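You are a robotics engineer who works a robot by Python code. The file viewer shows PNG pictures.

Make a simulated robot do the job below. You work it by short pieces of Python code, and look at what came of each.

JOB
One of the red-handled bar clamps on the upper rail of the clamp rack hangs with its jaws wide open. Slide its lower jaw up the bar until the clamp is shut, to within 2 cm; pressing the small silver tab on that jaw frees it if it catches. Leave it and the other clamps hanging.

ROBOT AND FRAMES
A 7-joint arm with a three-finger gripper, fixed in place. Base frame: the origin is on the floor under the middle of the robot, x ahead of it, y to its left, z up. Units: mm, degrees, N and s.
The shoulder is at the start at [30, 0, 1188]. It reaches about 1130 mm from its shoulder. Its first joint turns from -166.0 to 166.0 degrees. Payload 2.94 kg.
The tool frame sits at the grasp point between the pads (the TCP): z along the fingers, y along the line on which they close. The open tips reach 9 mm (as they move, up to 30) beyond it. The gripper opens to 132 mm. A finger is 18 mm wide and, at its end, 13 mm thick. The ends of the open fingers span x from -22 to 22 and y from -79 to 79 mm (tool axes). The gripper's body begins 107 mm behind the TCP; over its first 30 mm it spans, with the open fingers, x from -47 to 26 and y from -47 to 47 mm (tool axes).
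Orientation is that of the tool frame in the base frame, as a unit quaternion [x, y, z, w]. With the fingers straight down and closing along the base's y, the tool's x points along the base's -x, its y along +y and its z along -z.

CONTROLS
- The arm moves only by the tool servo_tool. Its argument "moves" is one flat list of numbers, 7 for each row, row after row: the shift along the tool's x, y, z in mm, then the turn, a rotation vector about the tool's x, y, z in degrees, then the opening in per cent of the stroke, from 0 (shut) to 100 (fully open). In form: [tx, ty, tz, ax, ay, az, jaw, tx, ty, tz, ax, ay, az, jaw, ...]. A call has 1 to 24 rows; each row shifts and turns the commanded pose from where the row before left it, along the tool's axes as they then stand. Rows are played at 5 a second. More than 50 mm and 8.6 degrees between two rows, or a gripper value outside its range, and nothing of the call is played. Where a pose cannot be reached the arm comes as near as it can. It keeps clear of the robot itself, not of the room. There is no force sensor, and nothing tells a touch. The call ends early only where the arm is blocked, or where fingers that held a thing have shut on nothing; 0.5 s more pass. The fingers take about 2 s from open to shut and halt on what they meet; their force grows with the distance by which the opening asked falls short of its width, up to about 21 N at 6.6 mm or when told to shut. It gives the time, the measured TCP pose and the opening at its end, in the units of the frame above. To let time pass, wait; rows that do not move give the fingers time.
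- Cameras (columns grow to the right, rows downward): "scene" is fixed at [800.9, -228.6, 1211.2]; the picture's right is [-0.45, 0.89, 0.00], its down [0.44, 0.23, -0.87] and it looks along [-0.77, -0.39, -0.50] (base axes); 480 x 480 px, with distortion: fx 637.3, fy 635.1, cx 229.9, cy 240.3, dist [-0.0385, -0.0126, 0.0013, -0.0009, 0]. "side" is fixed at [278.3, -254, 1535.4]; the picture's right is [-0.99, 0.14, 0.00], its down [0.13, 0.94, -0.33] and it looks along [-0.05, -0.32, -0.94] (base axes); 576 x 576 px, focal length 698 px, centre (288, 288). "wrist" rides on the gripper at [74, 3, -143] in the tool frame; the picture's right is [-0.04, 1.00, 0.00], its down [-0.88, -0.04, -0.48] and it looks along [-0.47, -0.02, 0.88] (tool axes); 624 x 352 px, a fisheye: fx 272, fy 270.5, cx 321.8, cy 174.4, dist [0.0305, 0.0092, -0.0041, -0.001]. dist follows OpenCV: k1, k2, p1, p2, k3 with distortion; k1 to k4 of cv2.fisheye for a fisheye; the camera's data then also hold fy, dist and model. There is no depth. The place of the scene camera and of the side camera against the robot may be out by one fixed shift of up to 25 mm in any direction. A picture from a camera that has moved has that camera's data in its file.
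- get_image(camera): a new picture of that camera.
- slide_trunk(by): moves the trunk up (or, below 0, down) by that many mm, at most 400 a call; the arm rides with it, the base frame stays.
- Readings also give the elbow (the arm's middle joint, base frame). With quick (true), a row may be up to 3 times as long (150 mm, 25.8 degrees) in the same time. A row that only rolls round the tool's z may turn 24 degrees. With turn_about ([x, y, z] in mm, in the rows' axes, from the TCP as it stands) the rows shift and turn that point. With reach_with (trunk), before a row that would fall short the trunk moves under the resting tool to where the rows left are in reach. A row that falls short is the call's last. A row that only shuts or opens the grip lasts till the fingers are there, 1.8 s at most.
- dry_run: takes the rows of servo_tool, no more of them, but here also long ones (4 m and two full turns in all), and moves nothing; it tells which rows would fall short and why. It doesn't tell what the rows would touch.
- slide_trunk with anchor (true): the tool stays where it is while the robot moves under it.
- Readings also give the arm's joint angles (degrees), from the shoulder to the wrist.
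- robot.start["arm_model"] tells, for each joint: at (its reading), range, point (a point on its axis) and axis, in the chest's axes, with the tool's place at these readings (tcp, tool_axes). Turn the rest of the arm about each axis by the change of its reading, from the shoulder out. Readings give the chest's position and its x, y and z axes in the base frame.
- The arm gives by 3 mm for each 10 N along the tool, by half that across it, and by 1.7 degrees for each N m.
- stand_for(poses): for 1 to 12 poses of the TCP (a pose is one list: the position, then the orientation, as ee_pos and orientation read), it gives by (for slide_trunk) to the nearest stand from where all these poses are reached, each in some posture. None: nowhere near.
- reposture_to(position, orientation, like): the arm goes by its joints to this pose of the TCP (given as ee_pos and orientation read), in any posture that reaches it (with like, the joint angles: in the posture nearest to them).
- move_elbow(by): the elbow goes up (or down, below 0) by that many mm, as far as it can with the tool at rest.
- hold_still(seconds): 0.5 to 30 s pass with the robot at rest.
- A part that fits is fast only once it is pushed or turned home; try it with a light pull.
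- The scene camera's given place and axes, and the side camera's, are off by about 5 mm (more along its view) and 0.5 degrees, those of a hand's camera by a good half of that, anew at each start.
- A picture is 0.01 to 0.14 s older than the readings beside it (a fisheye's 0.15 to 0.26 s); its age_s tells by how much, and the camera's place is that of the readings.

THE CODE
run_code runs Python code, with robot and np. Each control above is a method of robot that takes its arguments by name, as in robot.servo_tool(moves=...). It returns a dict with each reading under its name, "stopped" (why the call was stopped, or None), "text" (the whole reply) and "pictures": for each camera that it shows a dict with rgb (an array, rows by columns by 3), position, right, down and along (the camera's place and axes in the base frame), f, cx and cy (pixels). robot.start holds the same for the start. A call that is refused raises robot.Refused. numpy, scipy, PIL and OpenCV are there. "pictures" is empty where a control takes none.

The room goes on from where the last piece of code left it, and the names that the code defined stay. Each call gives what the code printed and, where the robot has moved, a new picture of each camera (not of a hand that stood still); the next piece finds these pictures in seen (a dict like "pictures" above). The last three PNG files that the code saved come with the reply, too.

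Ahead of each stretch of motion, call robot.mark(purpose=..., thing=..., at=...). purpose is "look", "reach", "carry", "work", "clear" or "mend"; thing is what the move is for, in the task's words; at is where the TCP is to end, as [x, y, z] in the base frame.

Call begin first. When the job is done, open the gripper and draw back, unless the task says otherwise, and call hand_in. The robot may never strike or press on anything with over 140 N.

Request:
begin()

```text
The code runs in /workdir/runs/start0.
t: 0.0
ee_pos: [51.5, -469.3, 1026.9]
orientation: [0.0, 1.0, 0.001, 0.0]
gripper_width: 132.2
joint angles: [87.6, 5.4, 24.5, 109.9, 0.0, 40.2, -87.6]
elbow: [34.5, -168.6, 1584.9]
trunk travel left (down, up): [-252.0, 288.0]
chest position: [0.8, -3.4, 1186.8]
chest axes: [[1.0, 0.0, -0.0006], [0.0, 1.0, 0.0024], [0.0006, -0.0024, 1.0]]
at 0 s; pictures: scene, wrist, side
```

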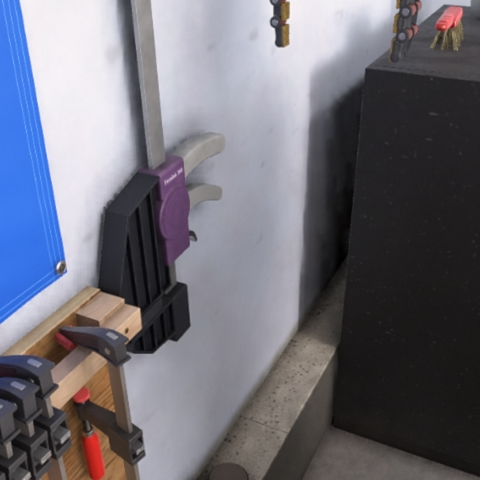

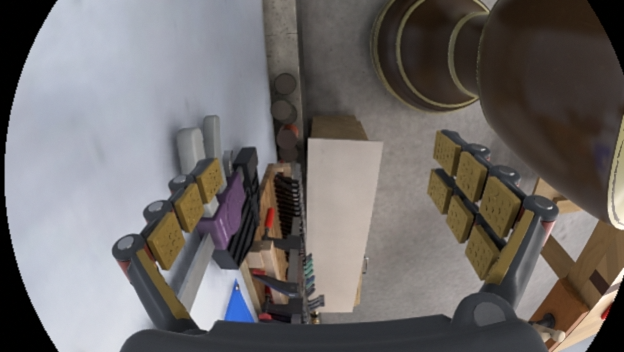

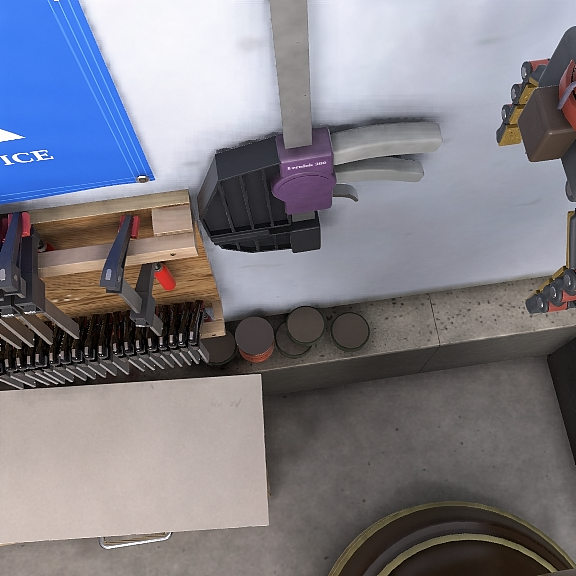

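```python
from PIL import Image
import cv2, json
st=robot.start
print(st.keys())
print(st['text'])
print(st['arm_model'])
for k,p in st['pictures'].items():
    print(k,{a:b for a,b in p.items() if a!='rgb'})
P=st['pictures']
def crop(p,box,s,name):
    im=Image.fromarray(p['rgb']).crop(box)
    im=im.resize((int(im.width*s),int(im.height*s)),Image.BICUBIC); im.save(name)
crop(P['scene'],(0,270,210,480),5,'a.png')
crop(P['side'],(0,170,260,430),4,'b.png')
crop(P['wrist'],(200,130,380,340),5,'c.png')
```

```text
dict_keys(['stopped', 'text', 't', 'ee_pos', 'orientation', 'gripper_width', 'joint angles', 'elbow', 'trunk travel left (down, up)', 'chest position', 'chest axes', 'pictures', 'arm_model'])
t: 0.0
ee_pos: [51.5, -469.3, 1026.9]
orientation: [0.0, 1.0, 0.001, 0.0]
gripper_width: 132.2
joint angles: [87.6, 5.4, 24.5, 109.9, 0.0, 40.2, -87.6]
elbow: [34.5, -168.6, 1584.9]
trunk travel left (down, up): [-252.0, 288.0]
chest position: [0.8, -3.4, 1186.8]
chest axes: [[1.0, 0.0, -0.0006], [0.0, 1.0, 0.0024], [0.0006, -0.0024, 1.0]]
{'at': [87.56, 5.35, 24.53, 109.88, -0.01, 40.16, -87.56], 'range': [[-164.0, 164.0], [-84.0, 118.0], [-26.0, 95.0], [2.0, 147.0], [-164.0, 164.0], [-115.0, 115.0], [-172.0, 172.0]], 'point': [[29.4, 2.4, -176.9], [29.3, 2.9, 1.1], [30.0, -17.5, 223.8], [36.2, -164.4, 397.3], [41.2, -281.5, 323.6], [49.0, -463.2, 109.7], [49.1, -463.4, 39.7]], 'axis': [[0.0006, -0.0024, -1.0], [0.9991, 0.0425, 0.0005], [0.9991, 0.0425, 0.0005], [0.9991, 0.0425, 0.0005], [0.0279, -0.6472, -0.7618], [0.9991, 0.0426, 0.0004], [0.0006, -0.0038, -1.0]], 'slides': [False, False, False, False, False, False, False], 'tcp': [49.2, -464.2, -158.3], 'tool_axes': [[-1.0, -0.0001, -0.0006], [-0.0001, 1.0, -0.0038], [0.0006, -0.0038, -1.0]]}
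scene {'position': array([ 800.9, -228.6, 1211.2]), 'right': array([-0.454,  0.891,  0.   ]), 'down': array([ 0.444 ,  0.2263, -0.867 ]), 'along': array([-0.7724, -0.3936, -0.4984]), 'f': 637.3, 'cx': 229.9, 'cy': 240.3, 'fy': 635.1, 'dist': array([-0.0385, -0.0126,  0.0013, -0.0009,  0.    ]), 'model': 'radial', 'age_s': 0.021}
wrist {'position': array([ -23.1, -466.9, 1167.2]), 'right': array([4.200e-02, 9.992e-01, 9.000e-04]), 'down': array([ 0.8789, -0.0374,  0.4756]), 'along': array([ 0.4752, -0.0192, -0.8796]), 'f': 272.0, 'cx': 321.8, 'cy': 174.4, 'fy': 270.5, 'dist': array([ 0.0305,  0.0092, -0.0041, -0.001 ]), 'model': 'fisheye', 'age_s': 0.185}
side {'position': array([ 278.3, -254. , 1535.4]), 'right': array([-0.9898,  0.1422,  0.    ]), 'down': array([ 0.1344,  0.9354, -0.3269]), 'along': array([-0.0465, -0.3236, -0.945 ]), 'f': 698.3, 'cx': 288.0, 'cy': 288.0, 'age_s': 0.031}
at 0 s; pictures: a.png, b.png, c.png
```

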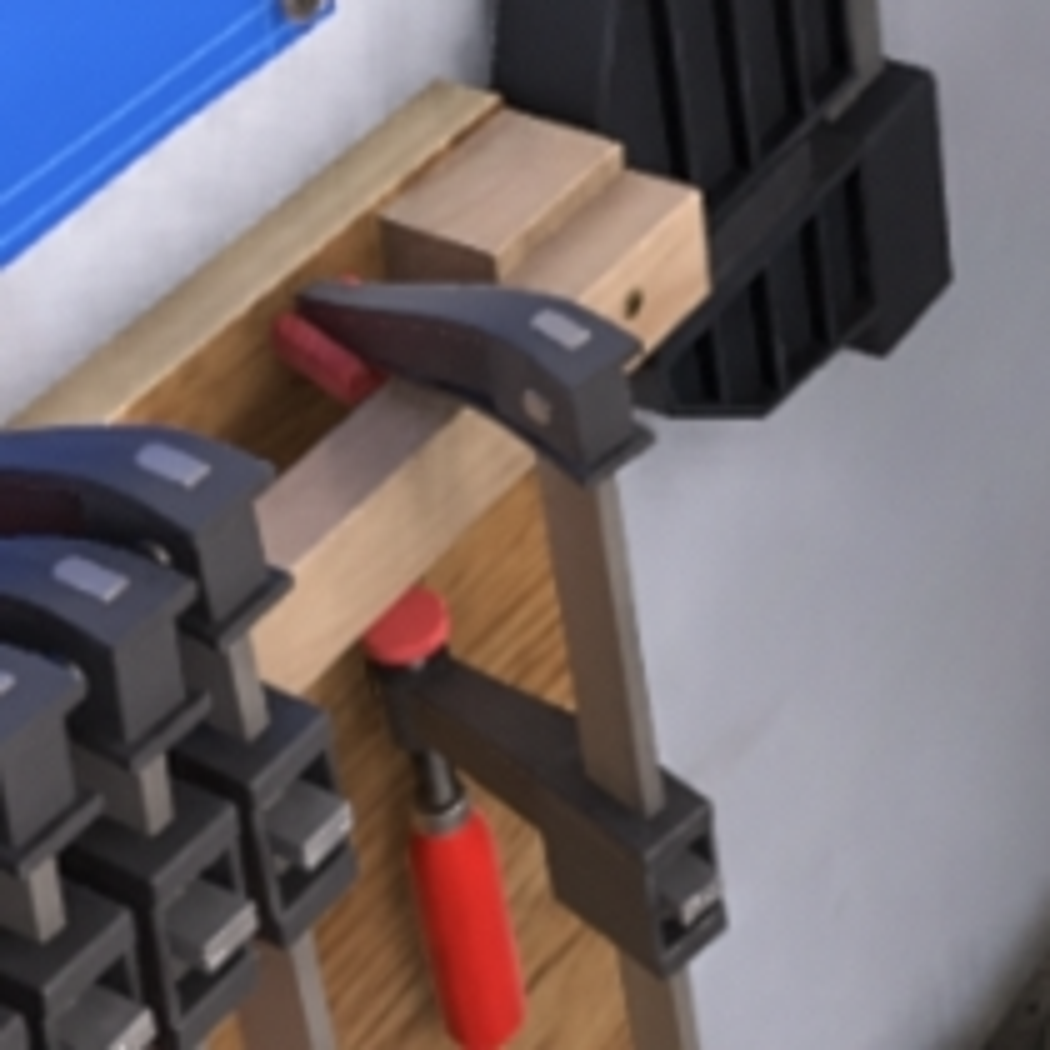

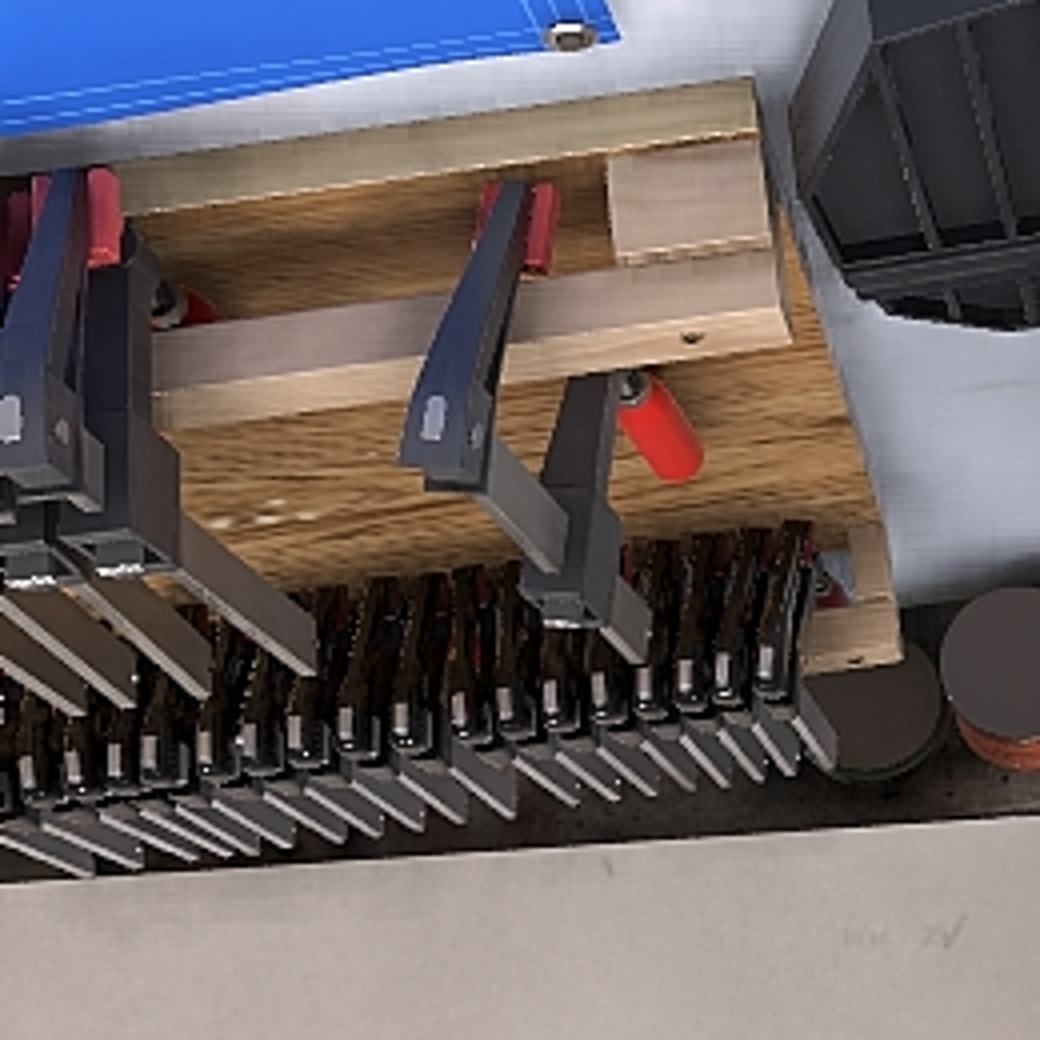

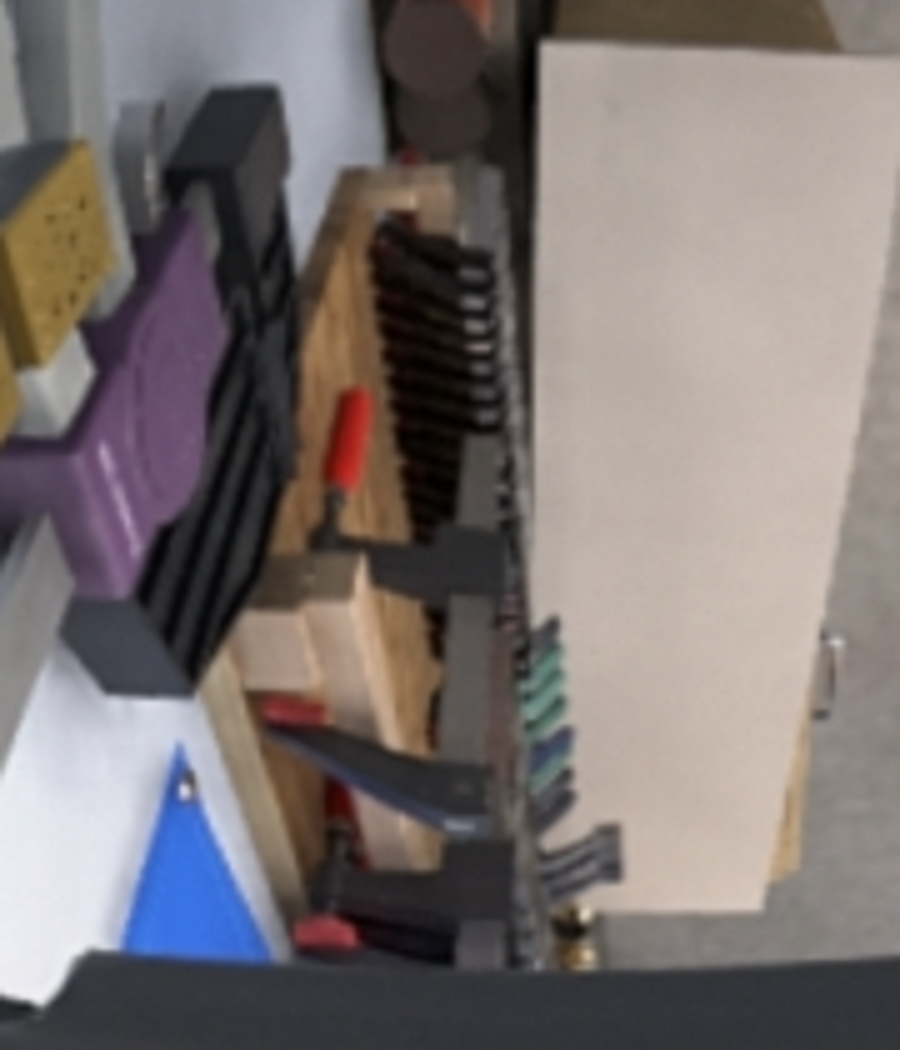

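```python
from scipy.spatial.transform import Rotation as Rot
def Kof(p): return np.array([[p['f'],0,p['cx']],[0,p.get('fy',p['f']),p['cy']],[0,0,1.]])
def Rof(p): return np.array([p['right'],p['down'],p['along']],float)
def ray(p,uv):
    uv=np.array(uv,float).reshape(1,1,2); K=Kof(p)
    if p.get('model')=='fisheye': n=cv2.fisheye.undistortPoints(uv,K,np.array(p['dist']))[0,0]
    elif 'dist' in p: n=cv2.undistortPoints(uv,K,np.array(p['dist']))[0,0]
    else: n=((uv[0,0]-K[:2,2])/p['f'])
    d=Rof(p).T@np.array([n[0],n[1],1]); return np.array(p['position'],float),d/np.linalg.norm(d)
def proj(p,X):
    X=np.atleast_2d(np.array(X,float)); c=(X-p['position'])@Rof(p).T; K=Kof(p)
    if p.get('model')=='fisheye': return cv2.fisheye.projectPoints(c.reshape(-1,1,3),np.zeros(3),np.zeros(3),K,np.array(p['dist']))[0].reshape(-1,2)
    return cv2.projectPoints(c,np.zeros(3),np.zeros(3),K,np.array(p.get('dist',np.zeros(5))))[0].reshape(-1,2)
def tri(*obs):
    A=np.zeros((3,3));b=np.zeros(3);rs=[ray(p,uv) for p,uv in obs]
    for o,d in rs:
        M=np.eye(3)-np.outer(d,d);A+=M;b+=M@o
    X=np.linalg.solve(A,b)
    return X.round(1),[round(float(np.linalg.norm(np.cross(X-o,d))),1) for o,d in rs]
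sc=lambda x,y:(P['scene'],((x+.5)/5-.5,270+(y+.5)/5-.5))
sd=lambda x,y:(P['side'],((x+.5)/4-.5,170+(y+.5)/4-.5))
wr=lambda x,y:(P['wrist'],(200+(x+.5)/5-.5,130+(y+.5)/5-.5))
print('label',tri(sc(560,329),sd(432,418)),tri(sc(560,329),sd(432,418),wr(460,824)))
print('tab',tri(sc(698,902),sd(562,623)))
print('rail top front end',tri(sc(699,190),sd(781,306)),tri(sc(699,190),sd(781,306),wr(353,598)))
print('rail bottom front end',tri(sc(709,293),sd(791,342)),tri(sc(709,293),sd(791,342),wr(364,555)))
print('rail screw',tri(sc(633,302),sd(692,337)))
print('block front corner',tri(sc(622,146),sd(770,234)))
print('block front corner2',tri(sc(495,255),sd(617,254)))
print('board top corner',tri(sc(440,79),sd(752,77)))
print('grommet',tri(sc(304,-12),sd(570,36)),tri(sc(304,-12),sd(570,36),wr(186,787)))
print('rivet',tri(sc(537,404),sd(478,433)))
print('ferrule',tri(sc(440,815),sd(633,388)))
print('handle end',tri(sc(490,1040),sd(680,470)))
print('jaw top outer corner -x',tri(sc(710,800),sd(587,593)))
print('jaw top outer corner +x',tri(sc(648,853),sd(522,598)))
print('pad top corner +x',tri(sc(280,318),sd(483,184)))
crop(P['scene'],(50,370,160,480),9,'a.png')
crop(P['side'],(90,240,190,340),10,'b.png')
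crop(P['wrist'],(240,200,320,310),9,'c.png')
```

```text
label (array([ 432.5, -537.6,  838.5]), [2.2, 2.2]) (array([ 430.6, -542.3,  833.6]), [2.3, 5.2, 4.1])
tab (array([ 428.6, -522.8,  689.3]), [1.8, 1.8])
rail top front end (array([ 340.4, -572.6,  799.6]), [1.6, 1.6]) (array([ 337.9, -576.9,  795.1]), [1.9, 4.4, 3.5])
rail bottom front end (array([ 340.8, -572.4,  771.8]), [1.3, 1.3]) (array([ 338.9, -576.3,  768.2]), [1.4, 3.9, 3.6])
rail screw (array([ 367.8, -571.9,  788. ]), [1.8, 1.8])
block front corner (array([ 340.8, -592.5,  805.4]), [1.4, 1.4])
block front corner2 (array([ 384.8, -593.4,  804.5]), [1.8, 1.8])
board top corner (array([ 341. , -641.7,  808.1]), [1.6, 1.6])
grommet (array([ 384.7, -634.9,  858.7]), [2.3, 2.3]) (array([ 382.4, -640.1,  854.7]), [2.0, 5.3, 4.0])
rivet (array([ 427.4, -545.7,  812. ]), [5.7, 5.7])
ferrule (array([ 405.6, -614.3,  648.9]), [1.2, 1.2])
handle end (array([ 402.7, -612.5,  568.9]), [1.4, 1.4])
jaw top outer corner -x (array([ 417.1, -525.8,  707. ]), [1.9, 1.9])
jaw top outer corner +x (array([ 436.9, -526.9,  709.5]), [2.5, 2.5])
pad top corner +x (array([ 421.3, -620.8,  803.6]), [1.5, 1.5])
at 0 s; pictures: a.png, b.png, c.png
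```

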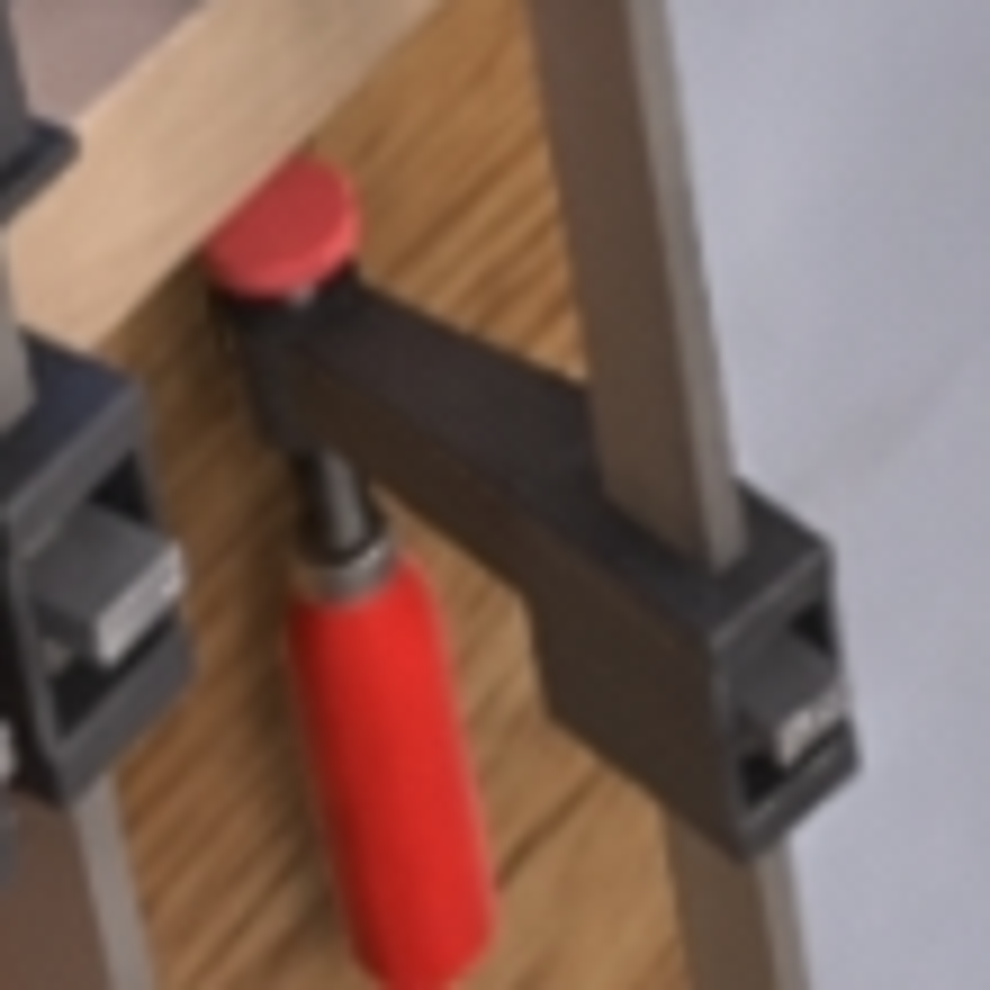

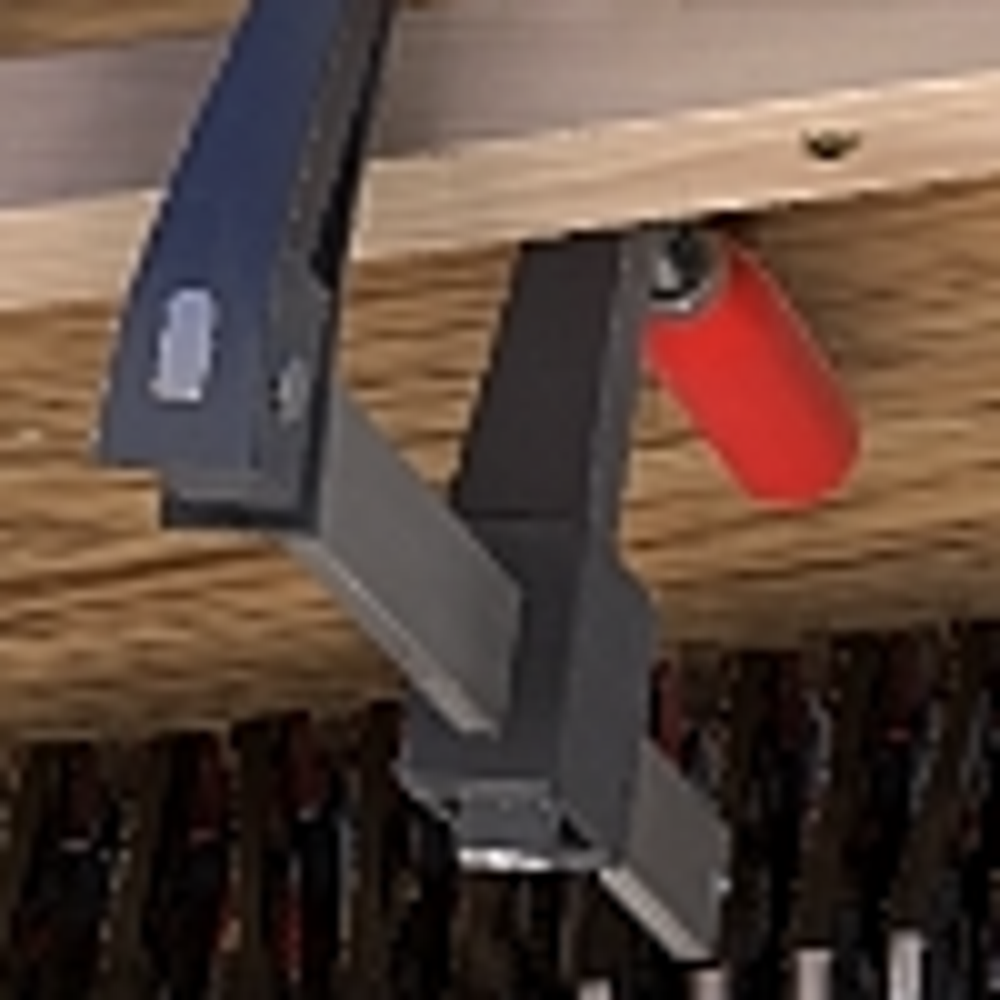

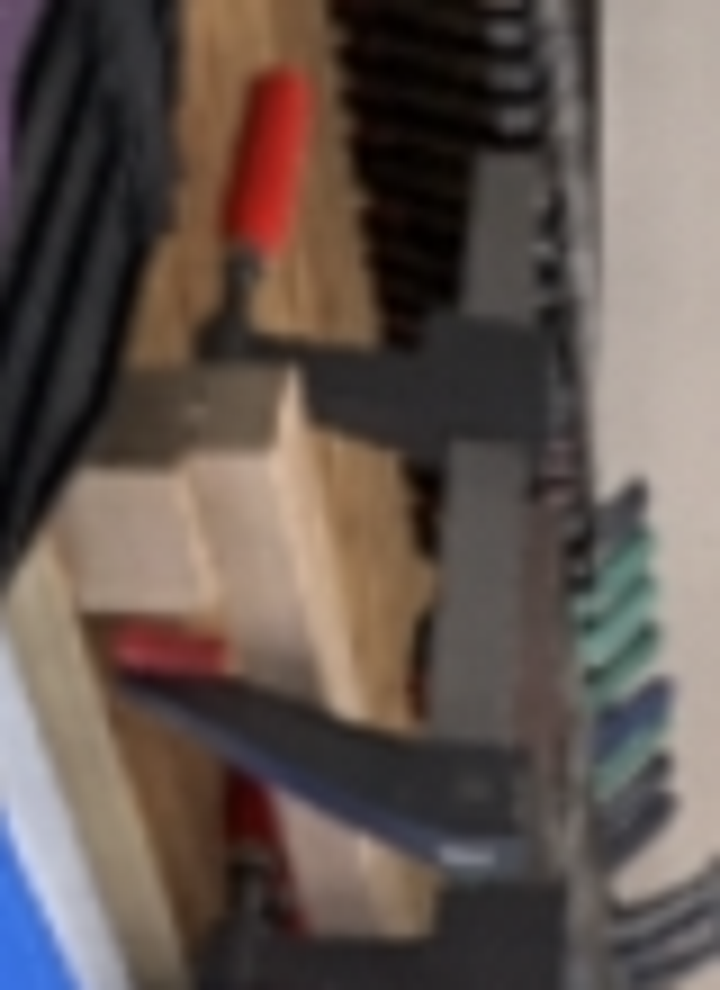

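```python
sc2=lambda x,y:(P['scene'],(50+(x+.5)/9-.5,370+(y+.5)/9-.5))
sd2=lambda x,y:(P['side'],(90+(x+.5)/10-.5,240+(y+.5)/10-.5))
wr2=lambda x,y:(P['wrist'],(240+(x+.5)/9-.5,200+(y+.5)/9-.5))
def hit(ob,n,p0):
    o,d=ray(*ob);n=np.array(n,float);return (o+d*((np.array(p0)-o)@n)/(d@n)).round(1)
print('cab corner',tri((P['side'],(261,374)),(P['wrist'],(307.8,138))),tri((P['side'],(269,525)),(P['wrist'],(382,142))))
print('nb tab',tri(sc(328,835),sd(120,570)))
print('nb jaw corner',tri(sc(328,712),sd(137,527)))
print('jaw top out -x',tri(sc2(830,545),sd2(562,783)))
print('jaw top out +x',tri(sc2(712,643),sd2(397,770)))
print('jaw bot out -x',tri(sc2(860,765),sd2(617,862)))
print('bar at jaw top -x',tri(sc2(746,552),sd2(497,735)))
print('bar at jaw top +x',tri(sc2(716,574),sd2(460,732)))
print('jaw top inner -x',hit(sd2(582,517),[0,0,1],[0,0,706]))
print('jaw arm at rail',hit(sd2(620,235),[0,0,1],[0,0,704]),hit(sd2(522,243),[0,0,1],[0,0,704]))
n=[0.97,-0.24,0];p0=[428,-525,690]
print('lower pad top',hit(sc2(282,218),n,p0))
print('upper pad bottom +x side',hit(sc(275,355),n,[440,-528,0]),hit(sc(350,405),n,[440,-528,0]))
print('bar end',hit(sd2(695,960),n,p0))
print('head bottom',tri(sc(655,437),sd2(315,530)),tri(sc(585,485),sd2(163,525)))
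Rt=Rot.from_quat(st['orientation']).as_matrix();pt=np.array(st['ee_pos'])
crop(P['wrist'],(400,110,580,330),5,'a.png')
crop(P['wrist'],(90,130,270,350),5,'b.png')
crop(P['side'],(476,10,576,330),3.5,'c.png')
```

```text
cab corner (array([ 290.3, -521.2,  325.8]), [4.8, 4.8]) (array([ 311.9, -271.5,  325.4]), [7.1, 7.1])
nb tab (array([ 527.3, -519.3,  804.8]), [2.6, 2.6])
nb jaw corner (array([ 517. , -525. ,  821.2]), [2.6, 2.6])
jaw top out -x (array([ 417.7, -525.6,  707.1]), [1.6, 1.6])
jaw top out +x (array([ 437.4, -529. ,  708.5]), [0.9, 0.9])
jaw bot out -x (array([ 417.5, -525.3,  670.4]), [0.9, 0.9])
bar at jaw top -x (array([ 424.9, -532.2,  709.5]), [1.6, 1.6])
bar at jaw top +x (array([ 429.3, -533.2,  709.6]), [1.6, 1.6])
jaw top inner -x [ 412.3 -558.8  706. ]
jaw arm at rail [ 404.9 -596.8  704. ] [ 417.3 -597.5  704. ]
lower pad top [ 405.3 -616.7  709.2]
upper pad bottom +x side [ 413.9 -633.5  784.8] [ 420.2 -608.2  785.4]
bar end [ 424.1 -540.8  565.8]
head bottom (array([ 424.9, -524.4,  812. ]), [1.9, 1.9]) (array([ 441.7, -528.1,  811.3]), [2.4, 2.4])
at 0 s; pictures: a.png, b.png, c.png
```

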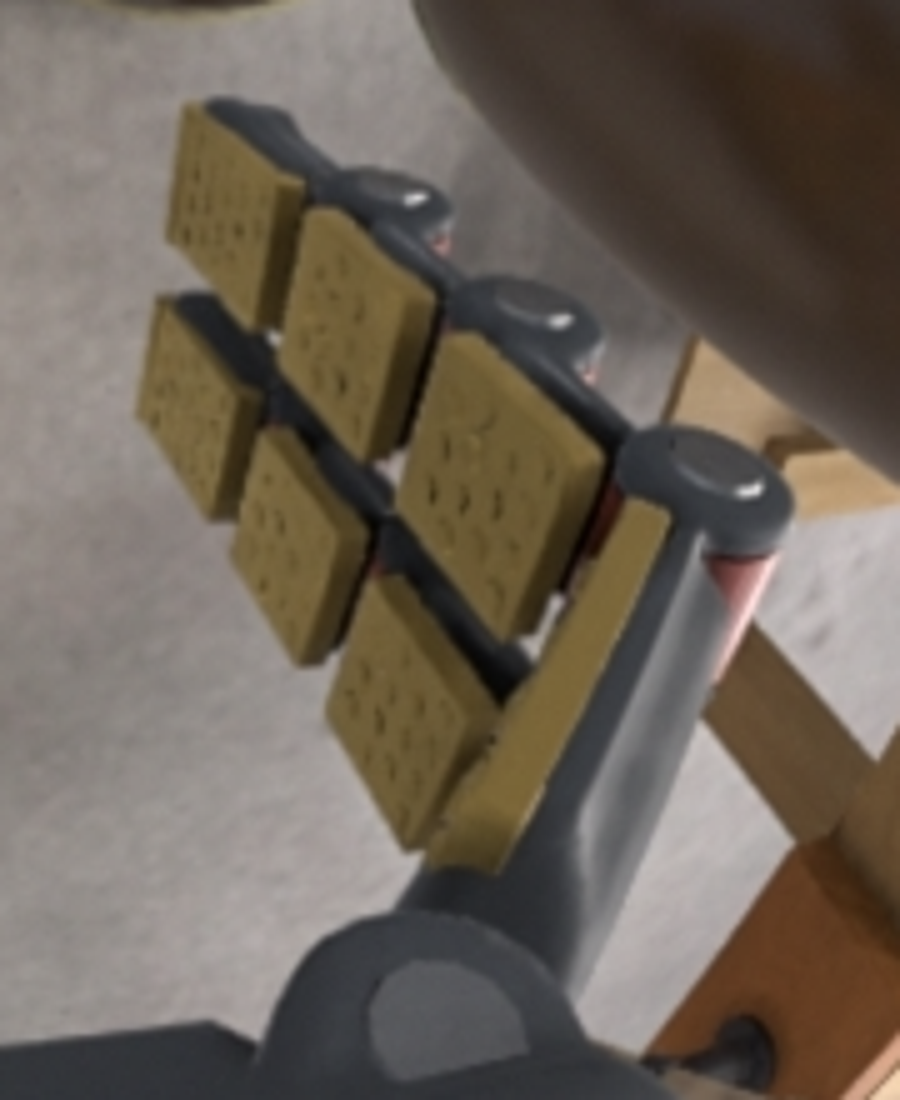

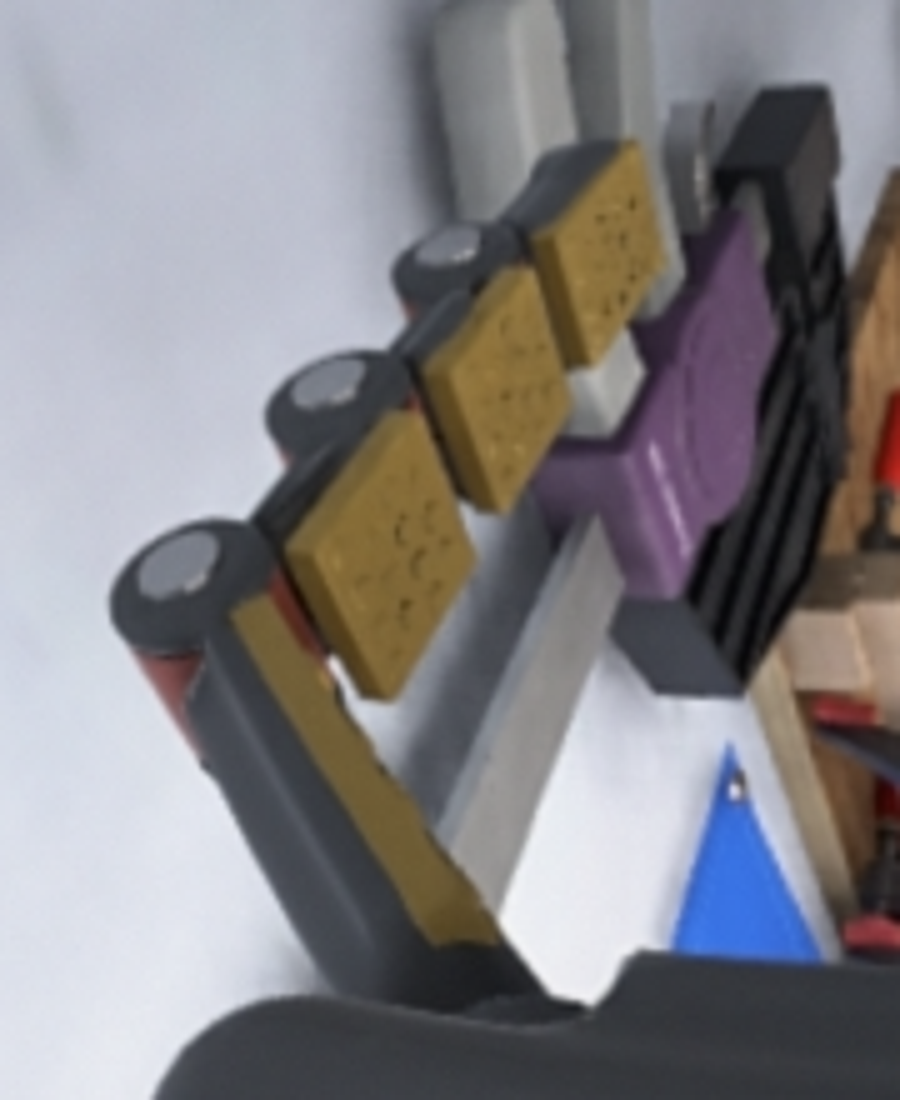

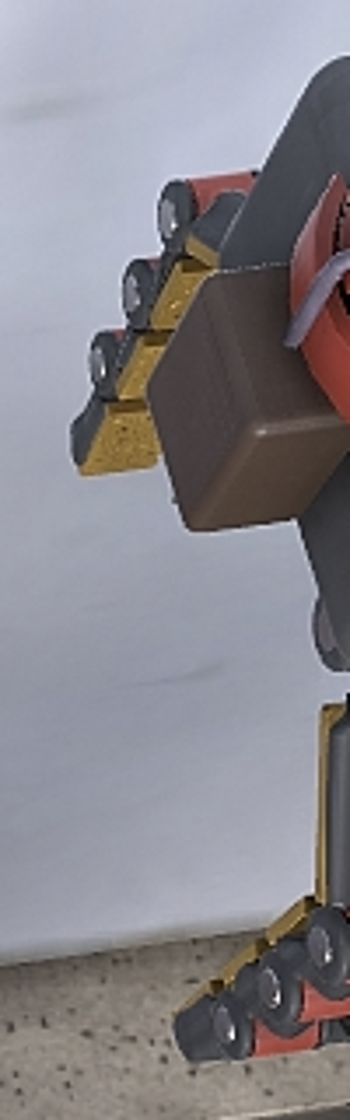

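```python
wa=lambda x,y:(P['wrist'],(400+(x+.5)/5-.5,110+(y+.5)/5-.5))
wb=lambda x,y:(P['wrist'],(90+(x+.5)/5-.5,130+(y+.5)/5-.5))
T=lambda X:(Rt.T@(np.array(X)-pt)).round(1)
for uv in [(186,105),(282,185),(310,210),(412,295),(445,335),(570,455)]:
    print('two',T(hit(wa(*uv),Rt[:,0],pt+Rt[:,0]*22)))
for uv in [(637,143),(550,232),(525,268),(440,368),(415,412),(305,540)]:
    print('thumb',T(hit(wb(*uv),Rt[:,0],pt+Rt[:,0]*9)))
for tp,uv in [((-9,-66,9),(80,475)),((9,-66,9),(157,466)),((-22,66,9),(175,1013))]:
    X=pt+Rt@np.array(tp); ob=(P['side'],(476+(uv[0]+.5)/3.5-.5,10+(uv[1]+.5)/3.5-.5))
    print(X.round(1),hit(ob,[0,0,1],X))

from scipy.spatial.transform import Slerp
def ori(yaw,pitch):
    a=np.radians(yaw);b=np.radians(pitch)
    h=np.array([-np.sin(a),-np.cos(a),0]);z=h*np.cos(b)+np.array([0,0,-np.sin(b)]);x=h*np.sin(b)+np.array([0,0,np.cos(b)])
    return Rot.from_matrix(np.c_[x,np.cross(z,x),z])
def rows_from(p0,R0,poses):
    out=[];p=np.array(p0,float);R=R0
    for q,Q,j in poses:
        out+=list(R.inv().apply(np.array(q)-p))+list((R.inv()*Q).as_rotvec(degrees=True))+[j];p=np.array(q,float);R=Q
    return [float(v) for v in out]
R0=Rot.from_quat(st['orientation'])
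Rg=ori(12,15)
print((R0.inv()*Rg).magnitude()*57.3)
G=np.array([427,-531,688.])
pre=G-Rg.apply([0,0,85]);print(pre)
ctrl=[pt,pt+[120,60,-20],pre+[-40,70,140],pre]
N=20;sl=Slerp([0,1],Rot.concatenate([R0,Rg]))
w=np.minimum(1,np.minimum(np.arange(1,N+1)/2.5,np.arange(N,0,-1)/3.5));ss=np.cumsum(w)/w.sum()
bez=lambda s:(1-s)**3*ctrl[0]+3*s*(1-s)**2*ctrl[1]+3*s*s*(1-s)*ctrl[2]+s**3*ctrl[3]
poses=[(bez(s),sl(min(s,1)),100-55*s) for s in ss]
mv=rows_from(pt,R0,poses)
M=np.array(mv).reshape(-1,7);print(np.linalg.norm(M[:,:3],axis=1).round(),np.linalg.norm(M[:,3:6],axis=1).round(1))
for q,Q,j in poses: print(q.round(),(q+Q.apply([100,0,-143])).round(),(q+Q.apply([0,0,-198])).round())
print(robot.dry_run(moves=mv+[0,0,85,0,0,0,45]+list(Rg.inv().apply([0,0,65]))+[0,0,0,0])['text'])
```

```text
two [22.  69.7  7.5]
two [ 22.   70.7 -17.6]
two [ 22.   70.9 -24.1]
two [ 22.   72.4 -43. ]
two [ 22.   71.6 -50.4]
two [ 22.   72.3 -69.2]
thumb [  9.  -66.    7.7]
thumb [  9.  -68.5 -15.5]
thumb [  9.  -68.1 -23.6]
thumb [  9.  -69.2 -42.7]
thumb [  9.  -68.4 -49.9]
thumb [  9.  -70.4 -68.2]
[  60.5 -535.3 1017.8] [  58.8 -532.1 1017.8]
[  42.5 -535.3 1017.8] [  39.8 -531.9 1017.8]
[  73.5 -403.3 1018. ] [  70.7 -395.8 1018. ]
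103.93398878376964
[ 444.0703181  -450.69046749  709.99961883]
[ 9. 19. 26. 28. 29. 30. 31. 32. 33. 33. 33. 33. 32. 31. 30. 30. 29. 24.
 16.  8.] [2.3 4.6 5.8 5.8 5.8 5.8 5.8 5.8 5.8 5.8 5.8 5.8 5.8 5.8 5.8 5.8 5.8 5.
 3.3 1.7]
[  60. -465. 1025.] [ -37. -465. 1171.] [  64. -462. 1223.]
[  77. -458. 1021.] [ -12. -457. 1171.] [  91. -446. 1218.]
[ 100. -449. 1014.] [  20. -446. 1169.] [ 125. -426. 1209.]
[ 125. -441. 1004.] [  54. -434. 1163.] [ 160. -406. 1196.]
[ 151. -433.  992.] [  89. -423. 1155.] [ 194. -387. 1180.]
[ 177. -427.  979.] [ 125. -412. 1144.] [ 229. -368. 1161.]
[ 204. -421.  963.] [ 161. -402. 1131.] [ 262. -350. 1139.]
[ 231. -417.  946.] [ 196. -391. 1116.] [ 295. -333. 1114.]
[ 258. -413.  928.] [ 232. -382. 1098.] [ 326. -318. 1088.]
[ 284. -411.  909.] [ 266. -372. 1078.] [ 355. -303. 1059.]
[ 310. -410.  888.] [ 299. -364. 1056.] [ 382. -290. 1028.]
[ 334. -410.  866.] [ 330. -356. 1032.] [ 407. -279.  996.]
[ 357. -412.  844.] [ 360. -350. 1007.] [ 428. -270.  963.]
[ 378. -415.  821.] [ 386. -345.  981.] [ 447. -263.  928.]
[ 397. -419.  798.] [ 410. -341.  953.] [ 462. -258.  893.]
[ 414. -425.  774.] [ 431. -338.  924.] [ 474. -256.  858.]
[ 428. -433.  751.] [ 448. -338.  895.] [ 481. -257.  822.]
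[ 437. -441.  730.] [ 459. -339.  869.] [ 484. -259.  792.]
[ 442. -447.  717.] [ 465. -340.  852.] [ 484. -262.  771.]
[ 444. -451.  710.] [ 467. -341.  844.] [ 484. -264.  761.]
every row is in reach
at 0 s; pictures: scene, wrist, side
```

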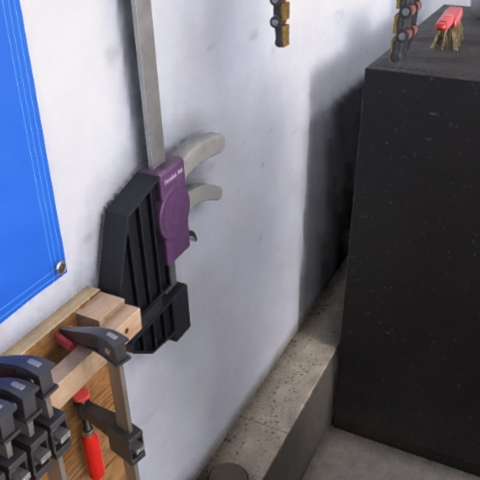

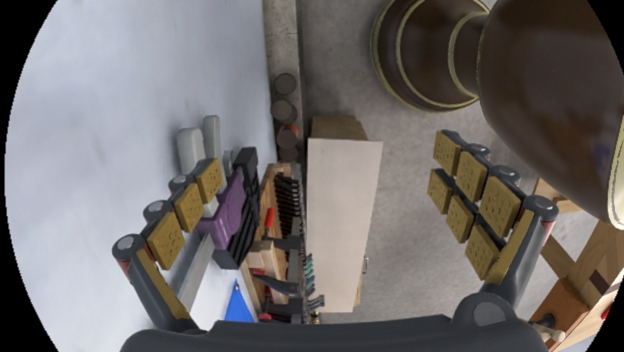

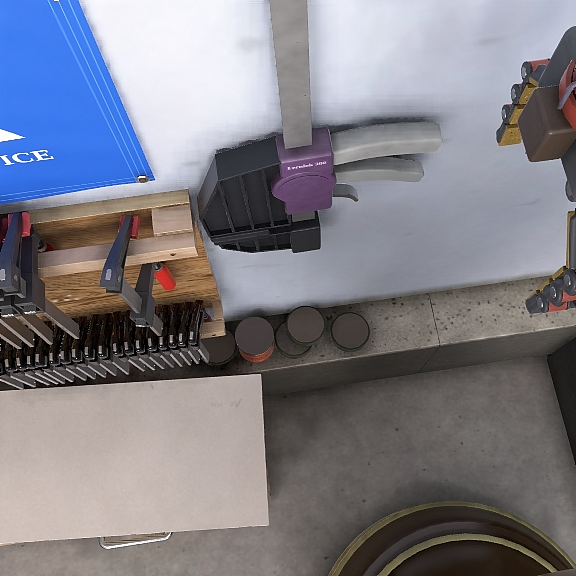

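```python
robot.mark(purpose="reach",thing="lower jaw of the open bar clamp",at=[float(v) for v in pre])
r=robot.servo_tool(moves=mv);print(r['text'],r['stopped'])
def snap():
    return {c:robot.get_image(camera=c)['pictures'][c] for c in ('scene','side','wrist')}
P1=snap();r1=r
crop(P1['wrist'],(220,0,420,200),5,'a.png')
crop(P1['scene'],(30,270,300,480),4,'b.png')
crop(P1['side'],(0,190,260,450),4,'c.png')
```

```text
t: 5.2
ee_pos: [442.2, -451.2, 709.8]
orientation: [-0.497, 0.618, -0.383, -0.473]
gripper_width: 60.3
joint angles: [23.1, 59.4, 52.2, 57.8, -98.1, 73.3, -10.5]
elbow: [385.5, -152.1, 1181.2]
joints allow a turn about the tool's z of: [200.0, -160.0]
trunk travel left (down, up): [-252.0, 288.0]
chest position: [4.6, -1.4, 1187.8]
chest axes: [[1.0, 0.0, -0.0049], [0.0, 1.0, 0.0014], [0.0049, -0.0014, 1.0]] None
at 5 s; pictures: scene, wrist, side, a.png, b.png, c.png
```

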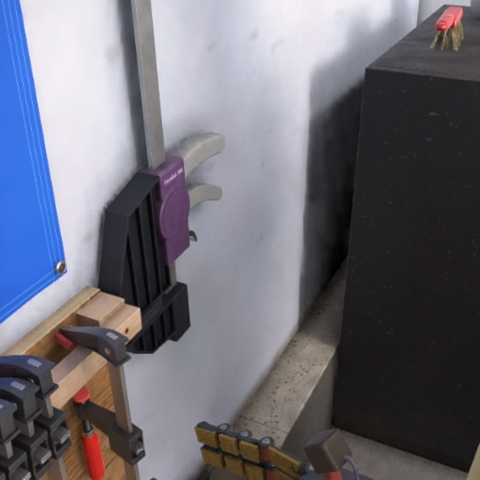

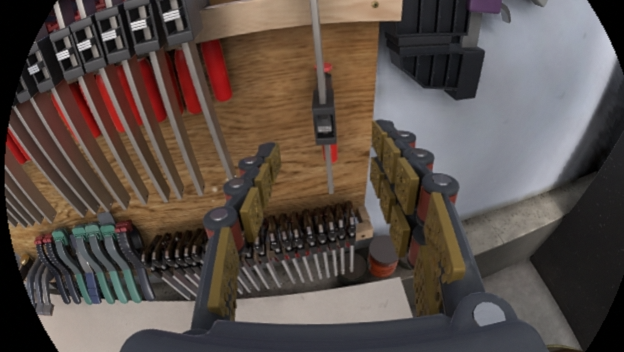

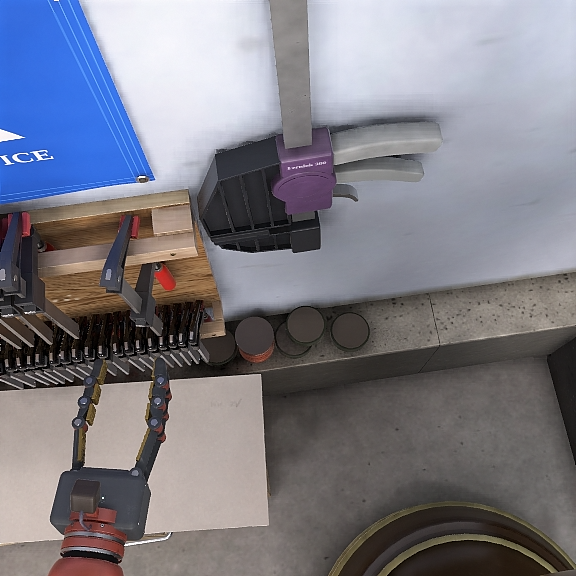

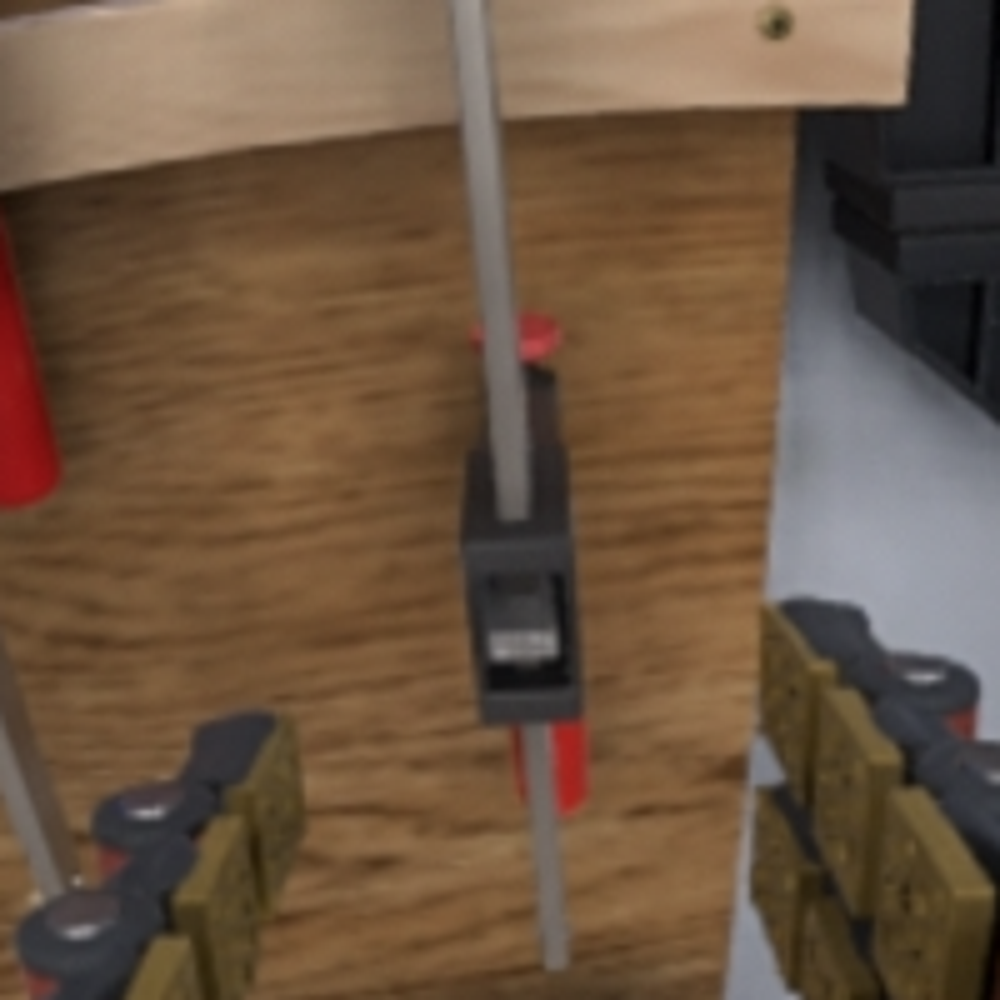

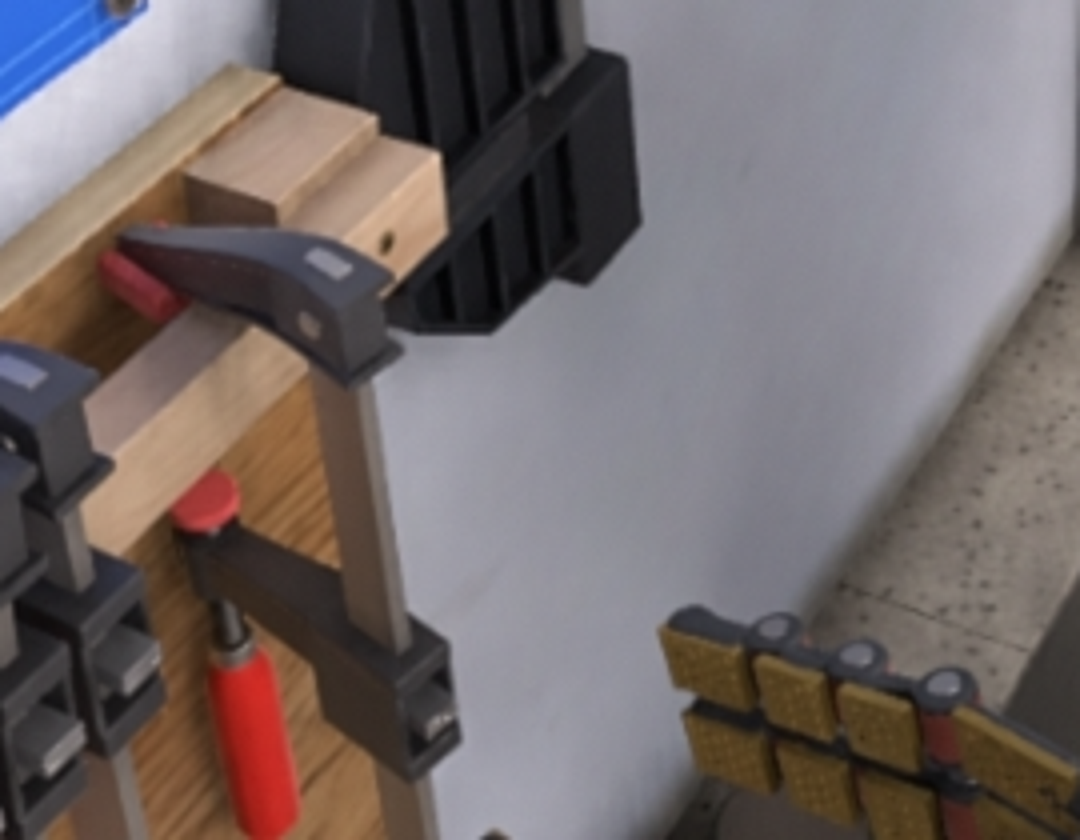

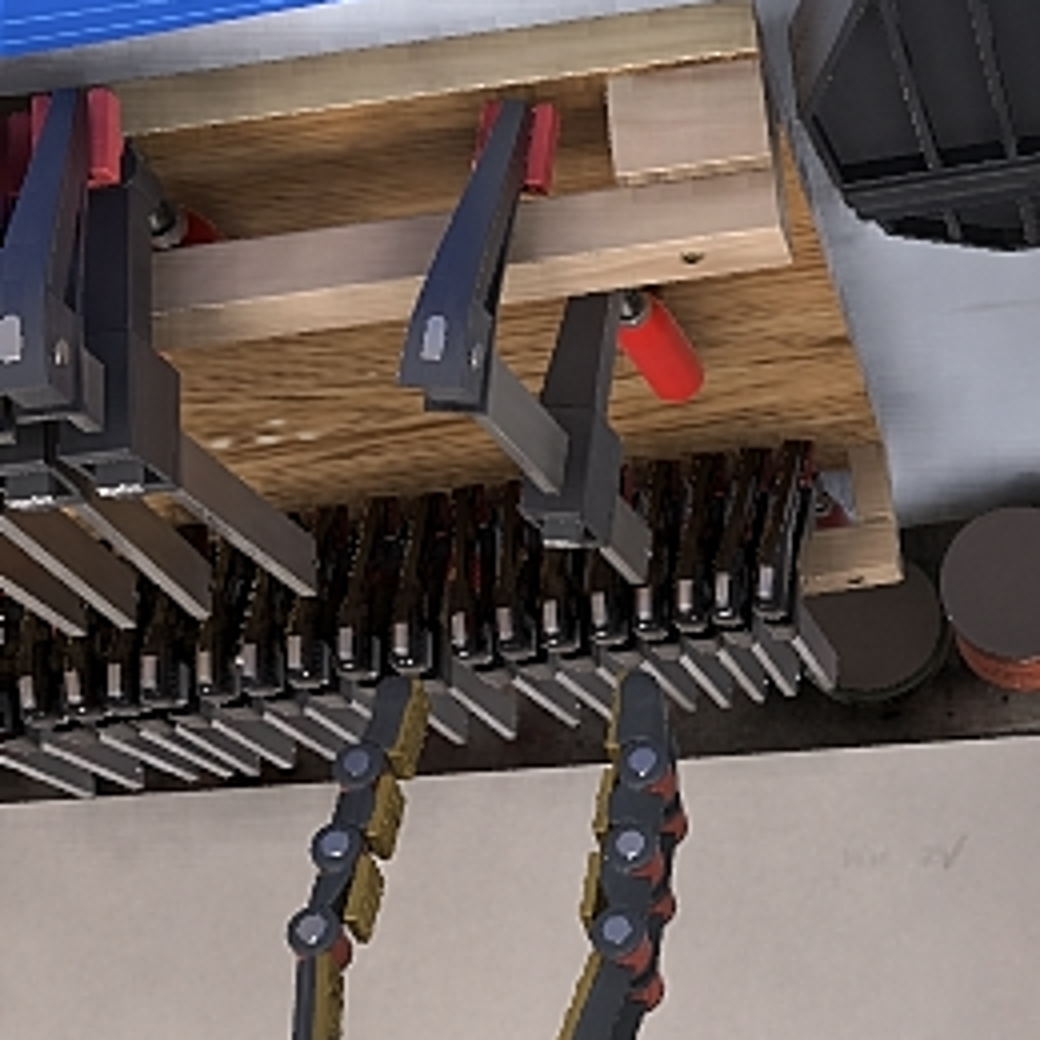

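```python
def mk(p,x0,y0,s): return lambda x,y:(p,(x0+(x+.5)/s-.5,y0+(y+.5)/s-.5))
w1=mk(P1['wrist'],220,0,5);s1=mk(P1['scene'],30,270,4);d1=mk(P1['side'],0,190,4)
Rt=Rot.from_quat(r['orientation']).as_matrix();pt=np.array(r['ee_pos'])
tipw=hit(w1(762,605),Rt[:,0],pt+22*Rt[:,0]);print('tip by wrist',tipw,T(tipw))
tipf=tri(s1(660,628),d1(620,680));print('tip by fixed',tipf,T(tipf[0]))
x=tri(s1(775,626),d1(644,760));print('knuckle',x,T(x[0]))
x=tri(s1(944,684),d1(617,928));print('knuckle3',x,T(x[0]))
print('jaw top -x',tri(w1(573,537),sc2(830,545)),tri(w1(573,537),sd2(562,783)),tri(w1(573,537),wr2(546,440)))
print('jaw top +x',tri(w1(465,541),sc2(712,643)),tri(w1(465,541),sd2(397,770)))
print('jaw bot -x',tri(w1(582,718),sc2(860,765)),tri(w1(582,718),sd2(617,862)))
print('rail corner',tri(w1(906,103),sc(709,293)),tri(w1(906,103),sd(791,342)),tri(w1(906,103),wr(364,555)))
print('screw',tri(w1(775,22),sc(633,302)),tri(w1(775,22),sd(692,337)))
print('lower pad',tri(w1(517,330),sc2(282,218)))
print('bar end',tri(w1(557,968),sd2(695,960)),tri(w1(557,968),wr2(538,153)))
print('bar at jaw',tri(w1(515,519),sc2(731,563)))
print('bar top', hit(w1(470,0),[0.2,0.98,0],[427,-533,709]))
```

```text
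tip by wrist [ 405.6 -470.8  725.3] [22.  31.6 22. ]
tip by fixed (array([ 407.5, -466.1,  730.7]), [2.5, 2.5]) [26.  30.7 15.7]
knuckle (array([ 400.9, -438.2,  739. ]), [1.3, 1.3]) [ 27.3  43.  -11.4]
knuckle3 (array([ 410.2, -388.9,  752.1]), [1.2, 1.2]) [ 27.   44.3 -63.2]
jaw top -x (array([ 415.7, -528.8,  705. ]), [0.4, 0.4]) (array([ 416.9, -523.5,  708.5]), [0.2, 0.2]) (array([ 416.7, -533.3,  706. ]), [3.5, 3.5])
jaw top +x (array([ 433.5, -533.1,  704.5]), [0.8, 0.8]) (array([ 435.4, -527.3,  709.1]), [1.6, 1.6])
jaw bot -x (array([ 414.6, -528.4,  666.9]), [0.4, 0.4]) (array([ 416.4, -523.6,  671.4]), [0.8, 0.8])
rail corner (array([ 334.5, -578.7,  765.7]), [0.2, 0.2]) (array([ 339.7, -572.1,  767.5]), [1.3, 1.3]) (array([ 336.6, -578.8,  767.3]), [2.3, 2.3])
screw (array([ 362. , -578.9,  781.7]), [0.5, 0.5]) (array([ 366.7, -571.6,  782.9]), [1.2, 1.2])
lower pad (array([ 405. , -616.8,  709.4]), [0.4, 0.4])
bar end (array([ 419.6, -531.7,  597.3]), [0.2, 0.2]) (array([ 417.6, -544.6,  584.4]), [1.1, 1.1])
bar at jaw (array([ 423.6, -537.2,  705.4]), [0.3, 0.3])
bar top [ 426.9 -533.   793.3]
at 5 s; pictures: none, as the robot has not moved
```

```python
def plane(*obs):
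    D=np.array([ray(*o)[1] for o in obs]);return np.linalg.svd(D)[2][-1]
n1=plane(sc(612,480),sc2(668,0),sc2(746,552),sc2(790,850),sc2(807,989))
n2=plane(w1(486,0),w1(502,150),w1(530,519),w1(550,725),w1(568,968))
n3=plane(sd2(285,540),sd2(460,732),sd2(600,877),sd2(683,960))
n4=plane(wr2(428,740),wr2(448,445),wr2(465,310),wr2(476,155))
for ns in ([n1,n2],[n1,n3],[n1,n2,n3],[n2,n4],[n1,n2,n3,n4]):
    d=np.linalg.svd(np.array(ns))[2][-1];d*=np.sign(d[2]);print(d.round(3))
print('nb lip',tri(sc(293,577),sd(83,487)),'nb jaw',tri(sc(328,712),sd(137,527)))
crop(P1['scene'],(45,315,135,405),11,'a.png')
crop(P1['side'],(100,205,160,265),15,'b.png')
```

```text
[ 0.038 -0.002  0.999]
[0.055 0.013 0.998]
[0.048 0.014 0.999]
[0.043 0.026 0.999]
[0.049 0.02  0.999]
nb lip (array([ 519.5, -525.2,  853.6]), [2.1, 2.1]) nb jaw (array([ 517. , -525. ,  821.2]), [2.6, 2.6])
at 5 s; pictures: a.png, b.png
```

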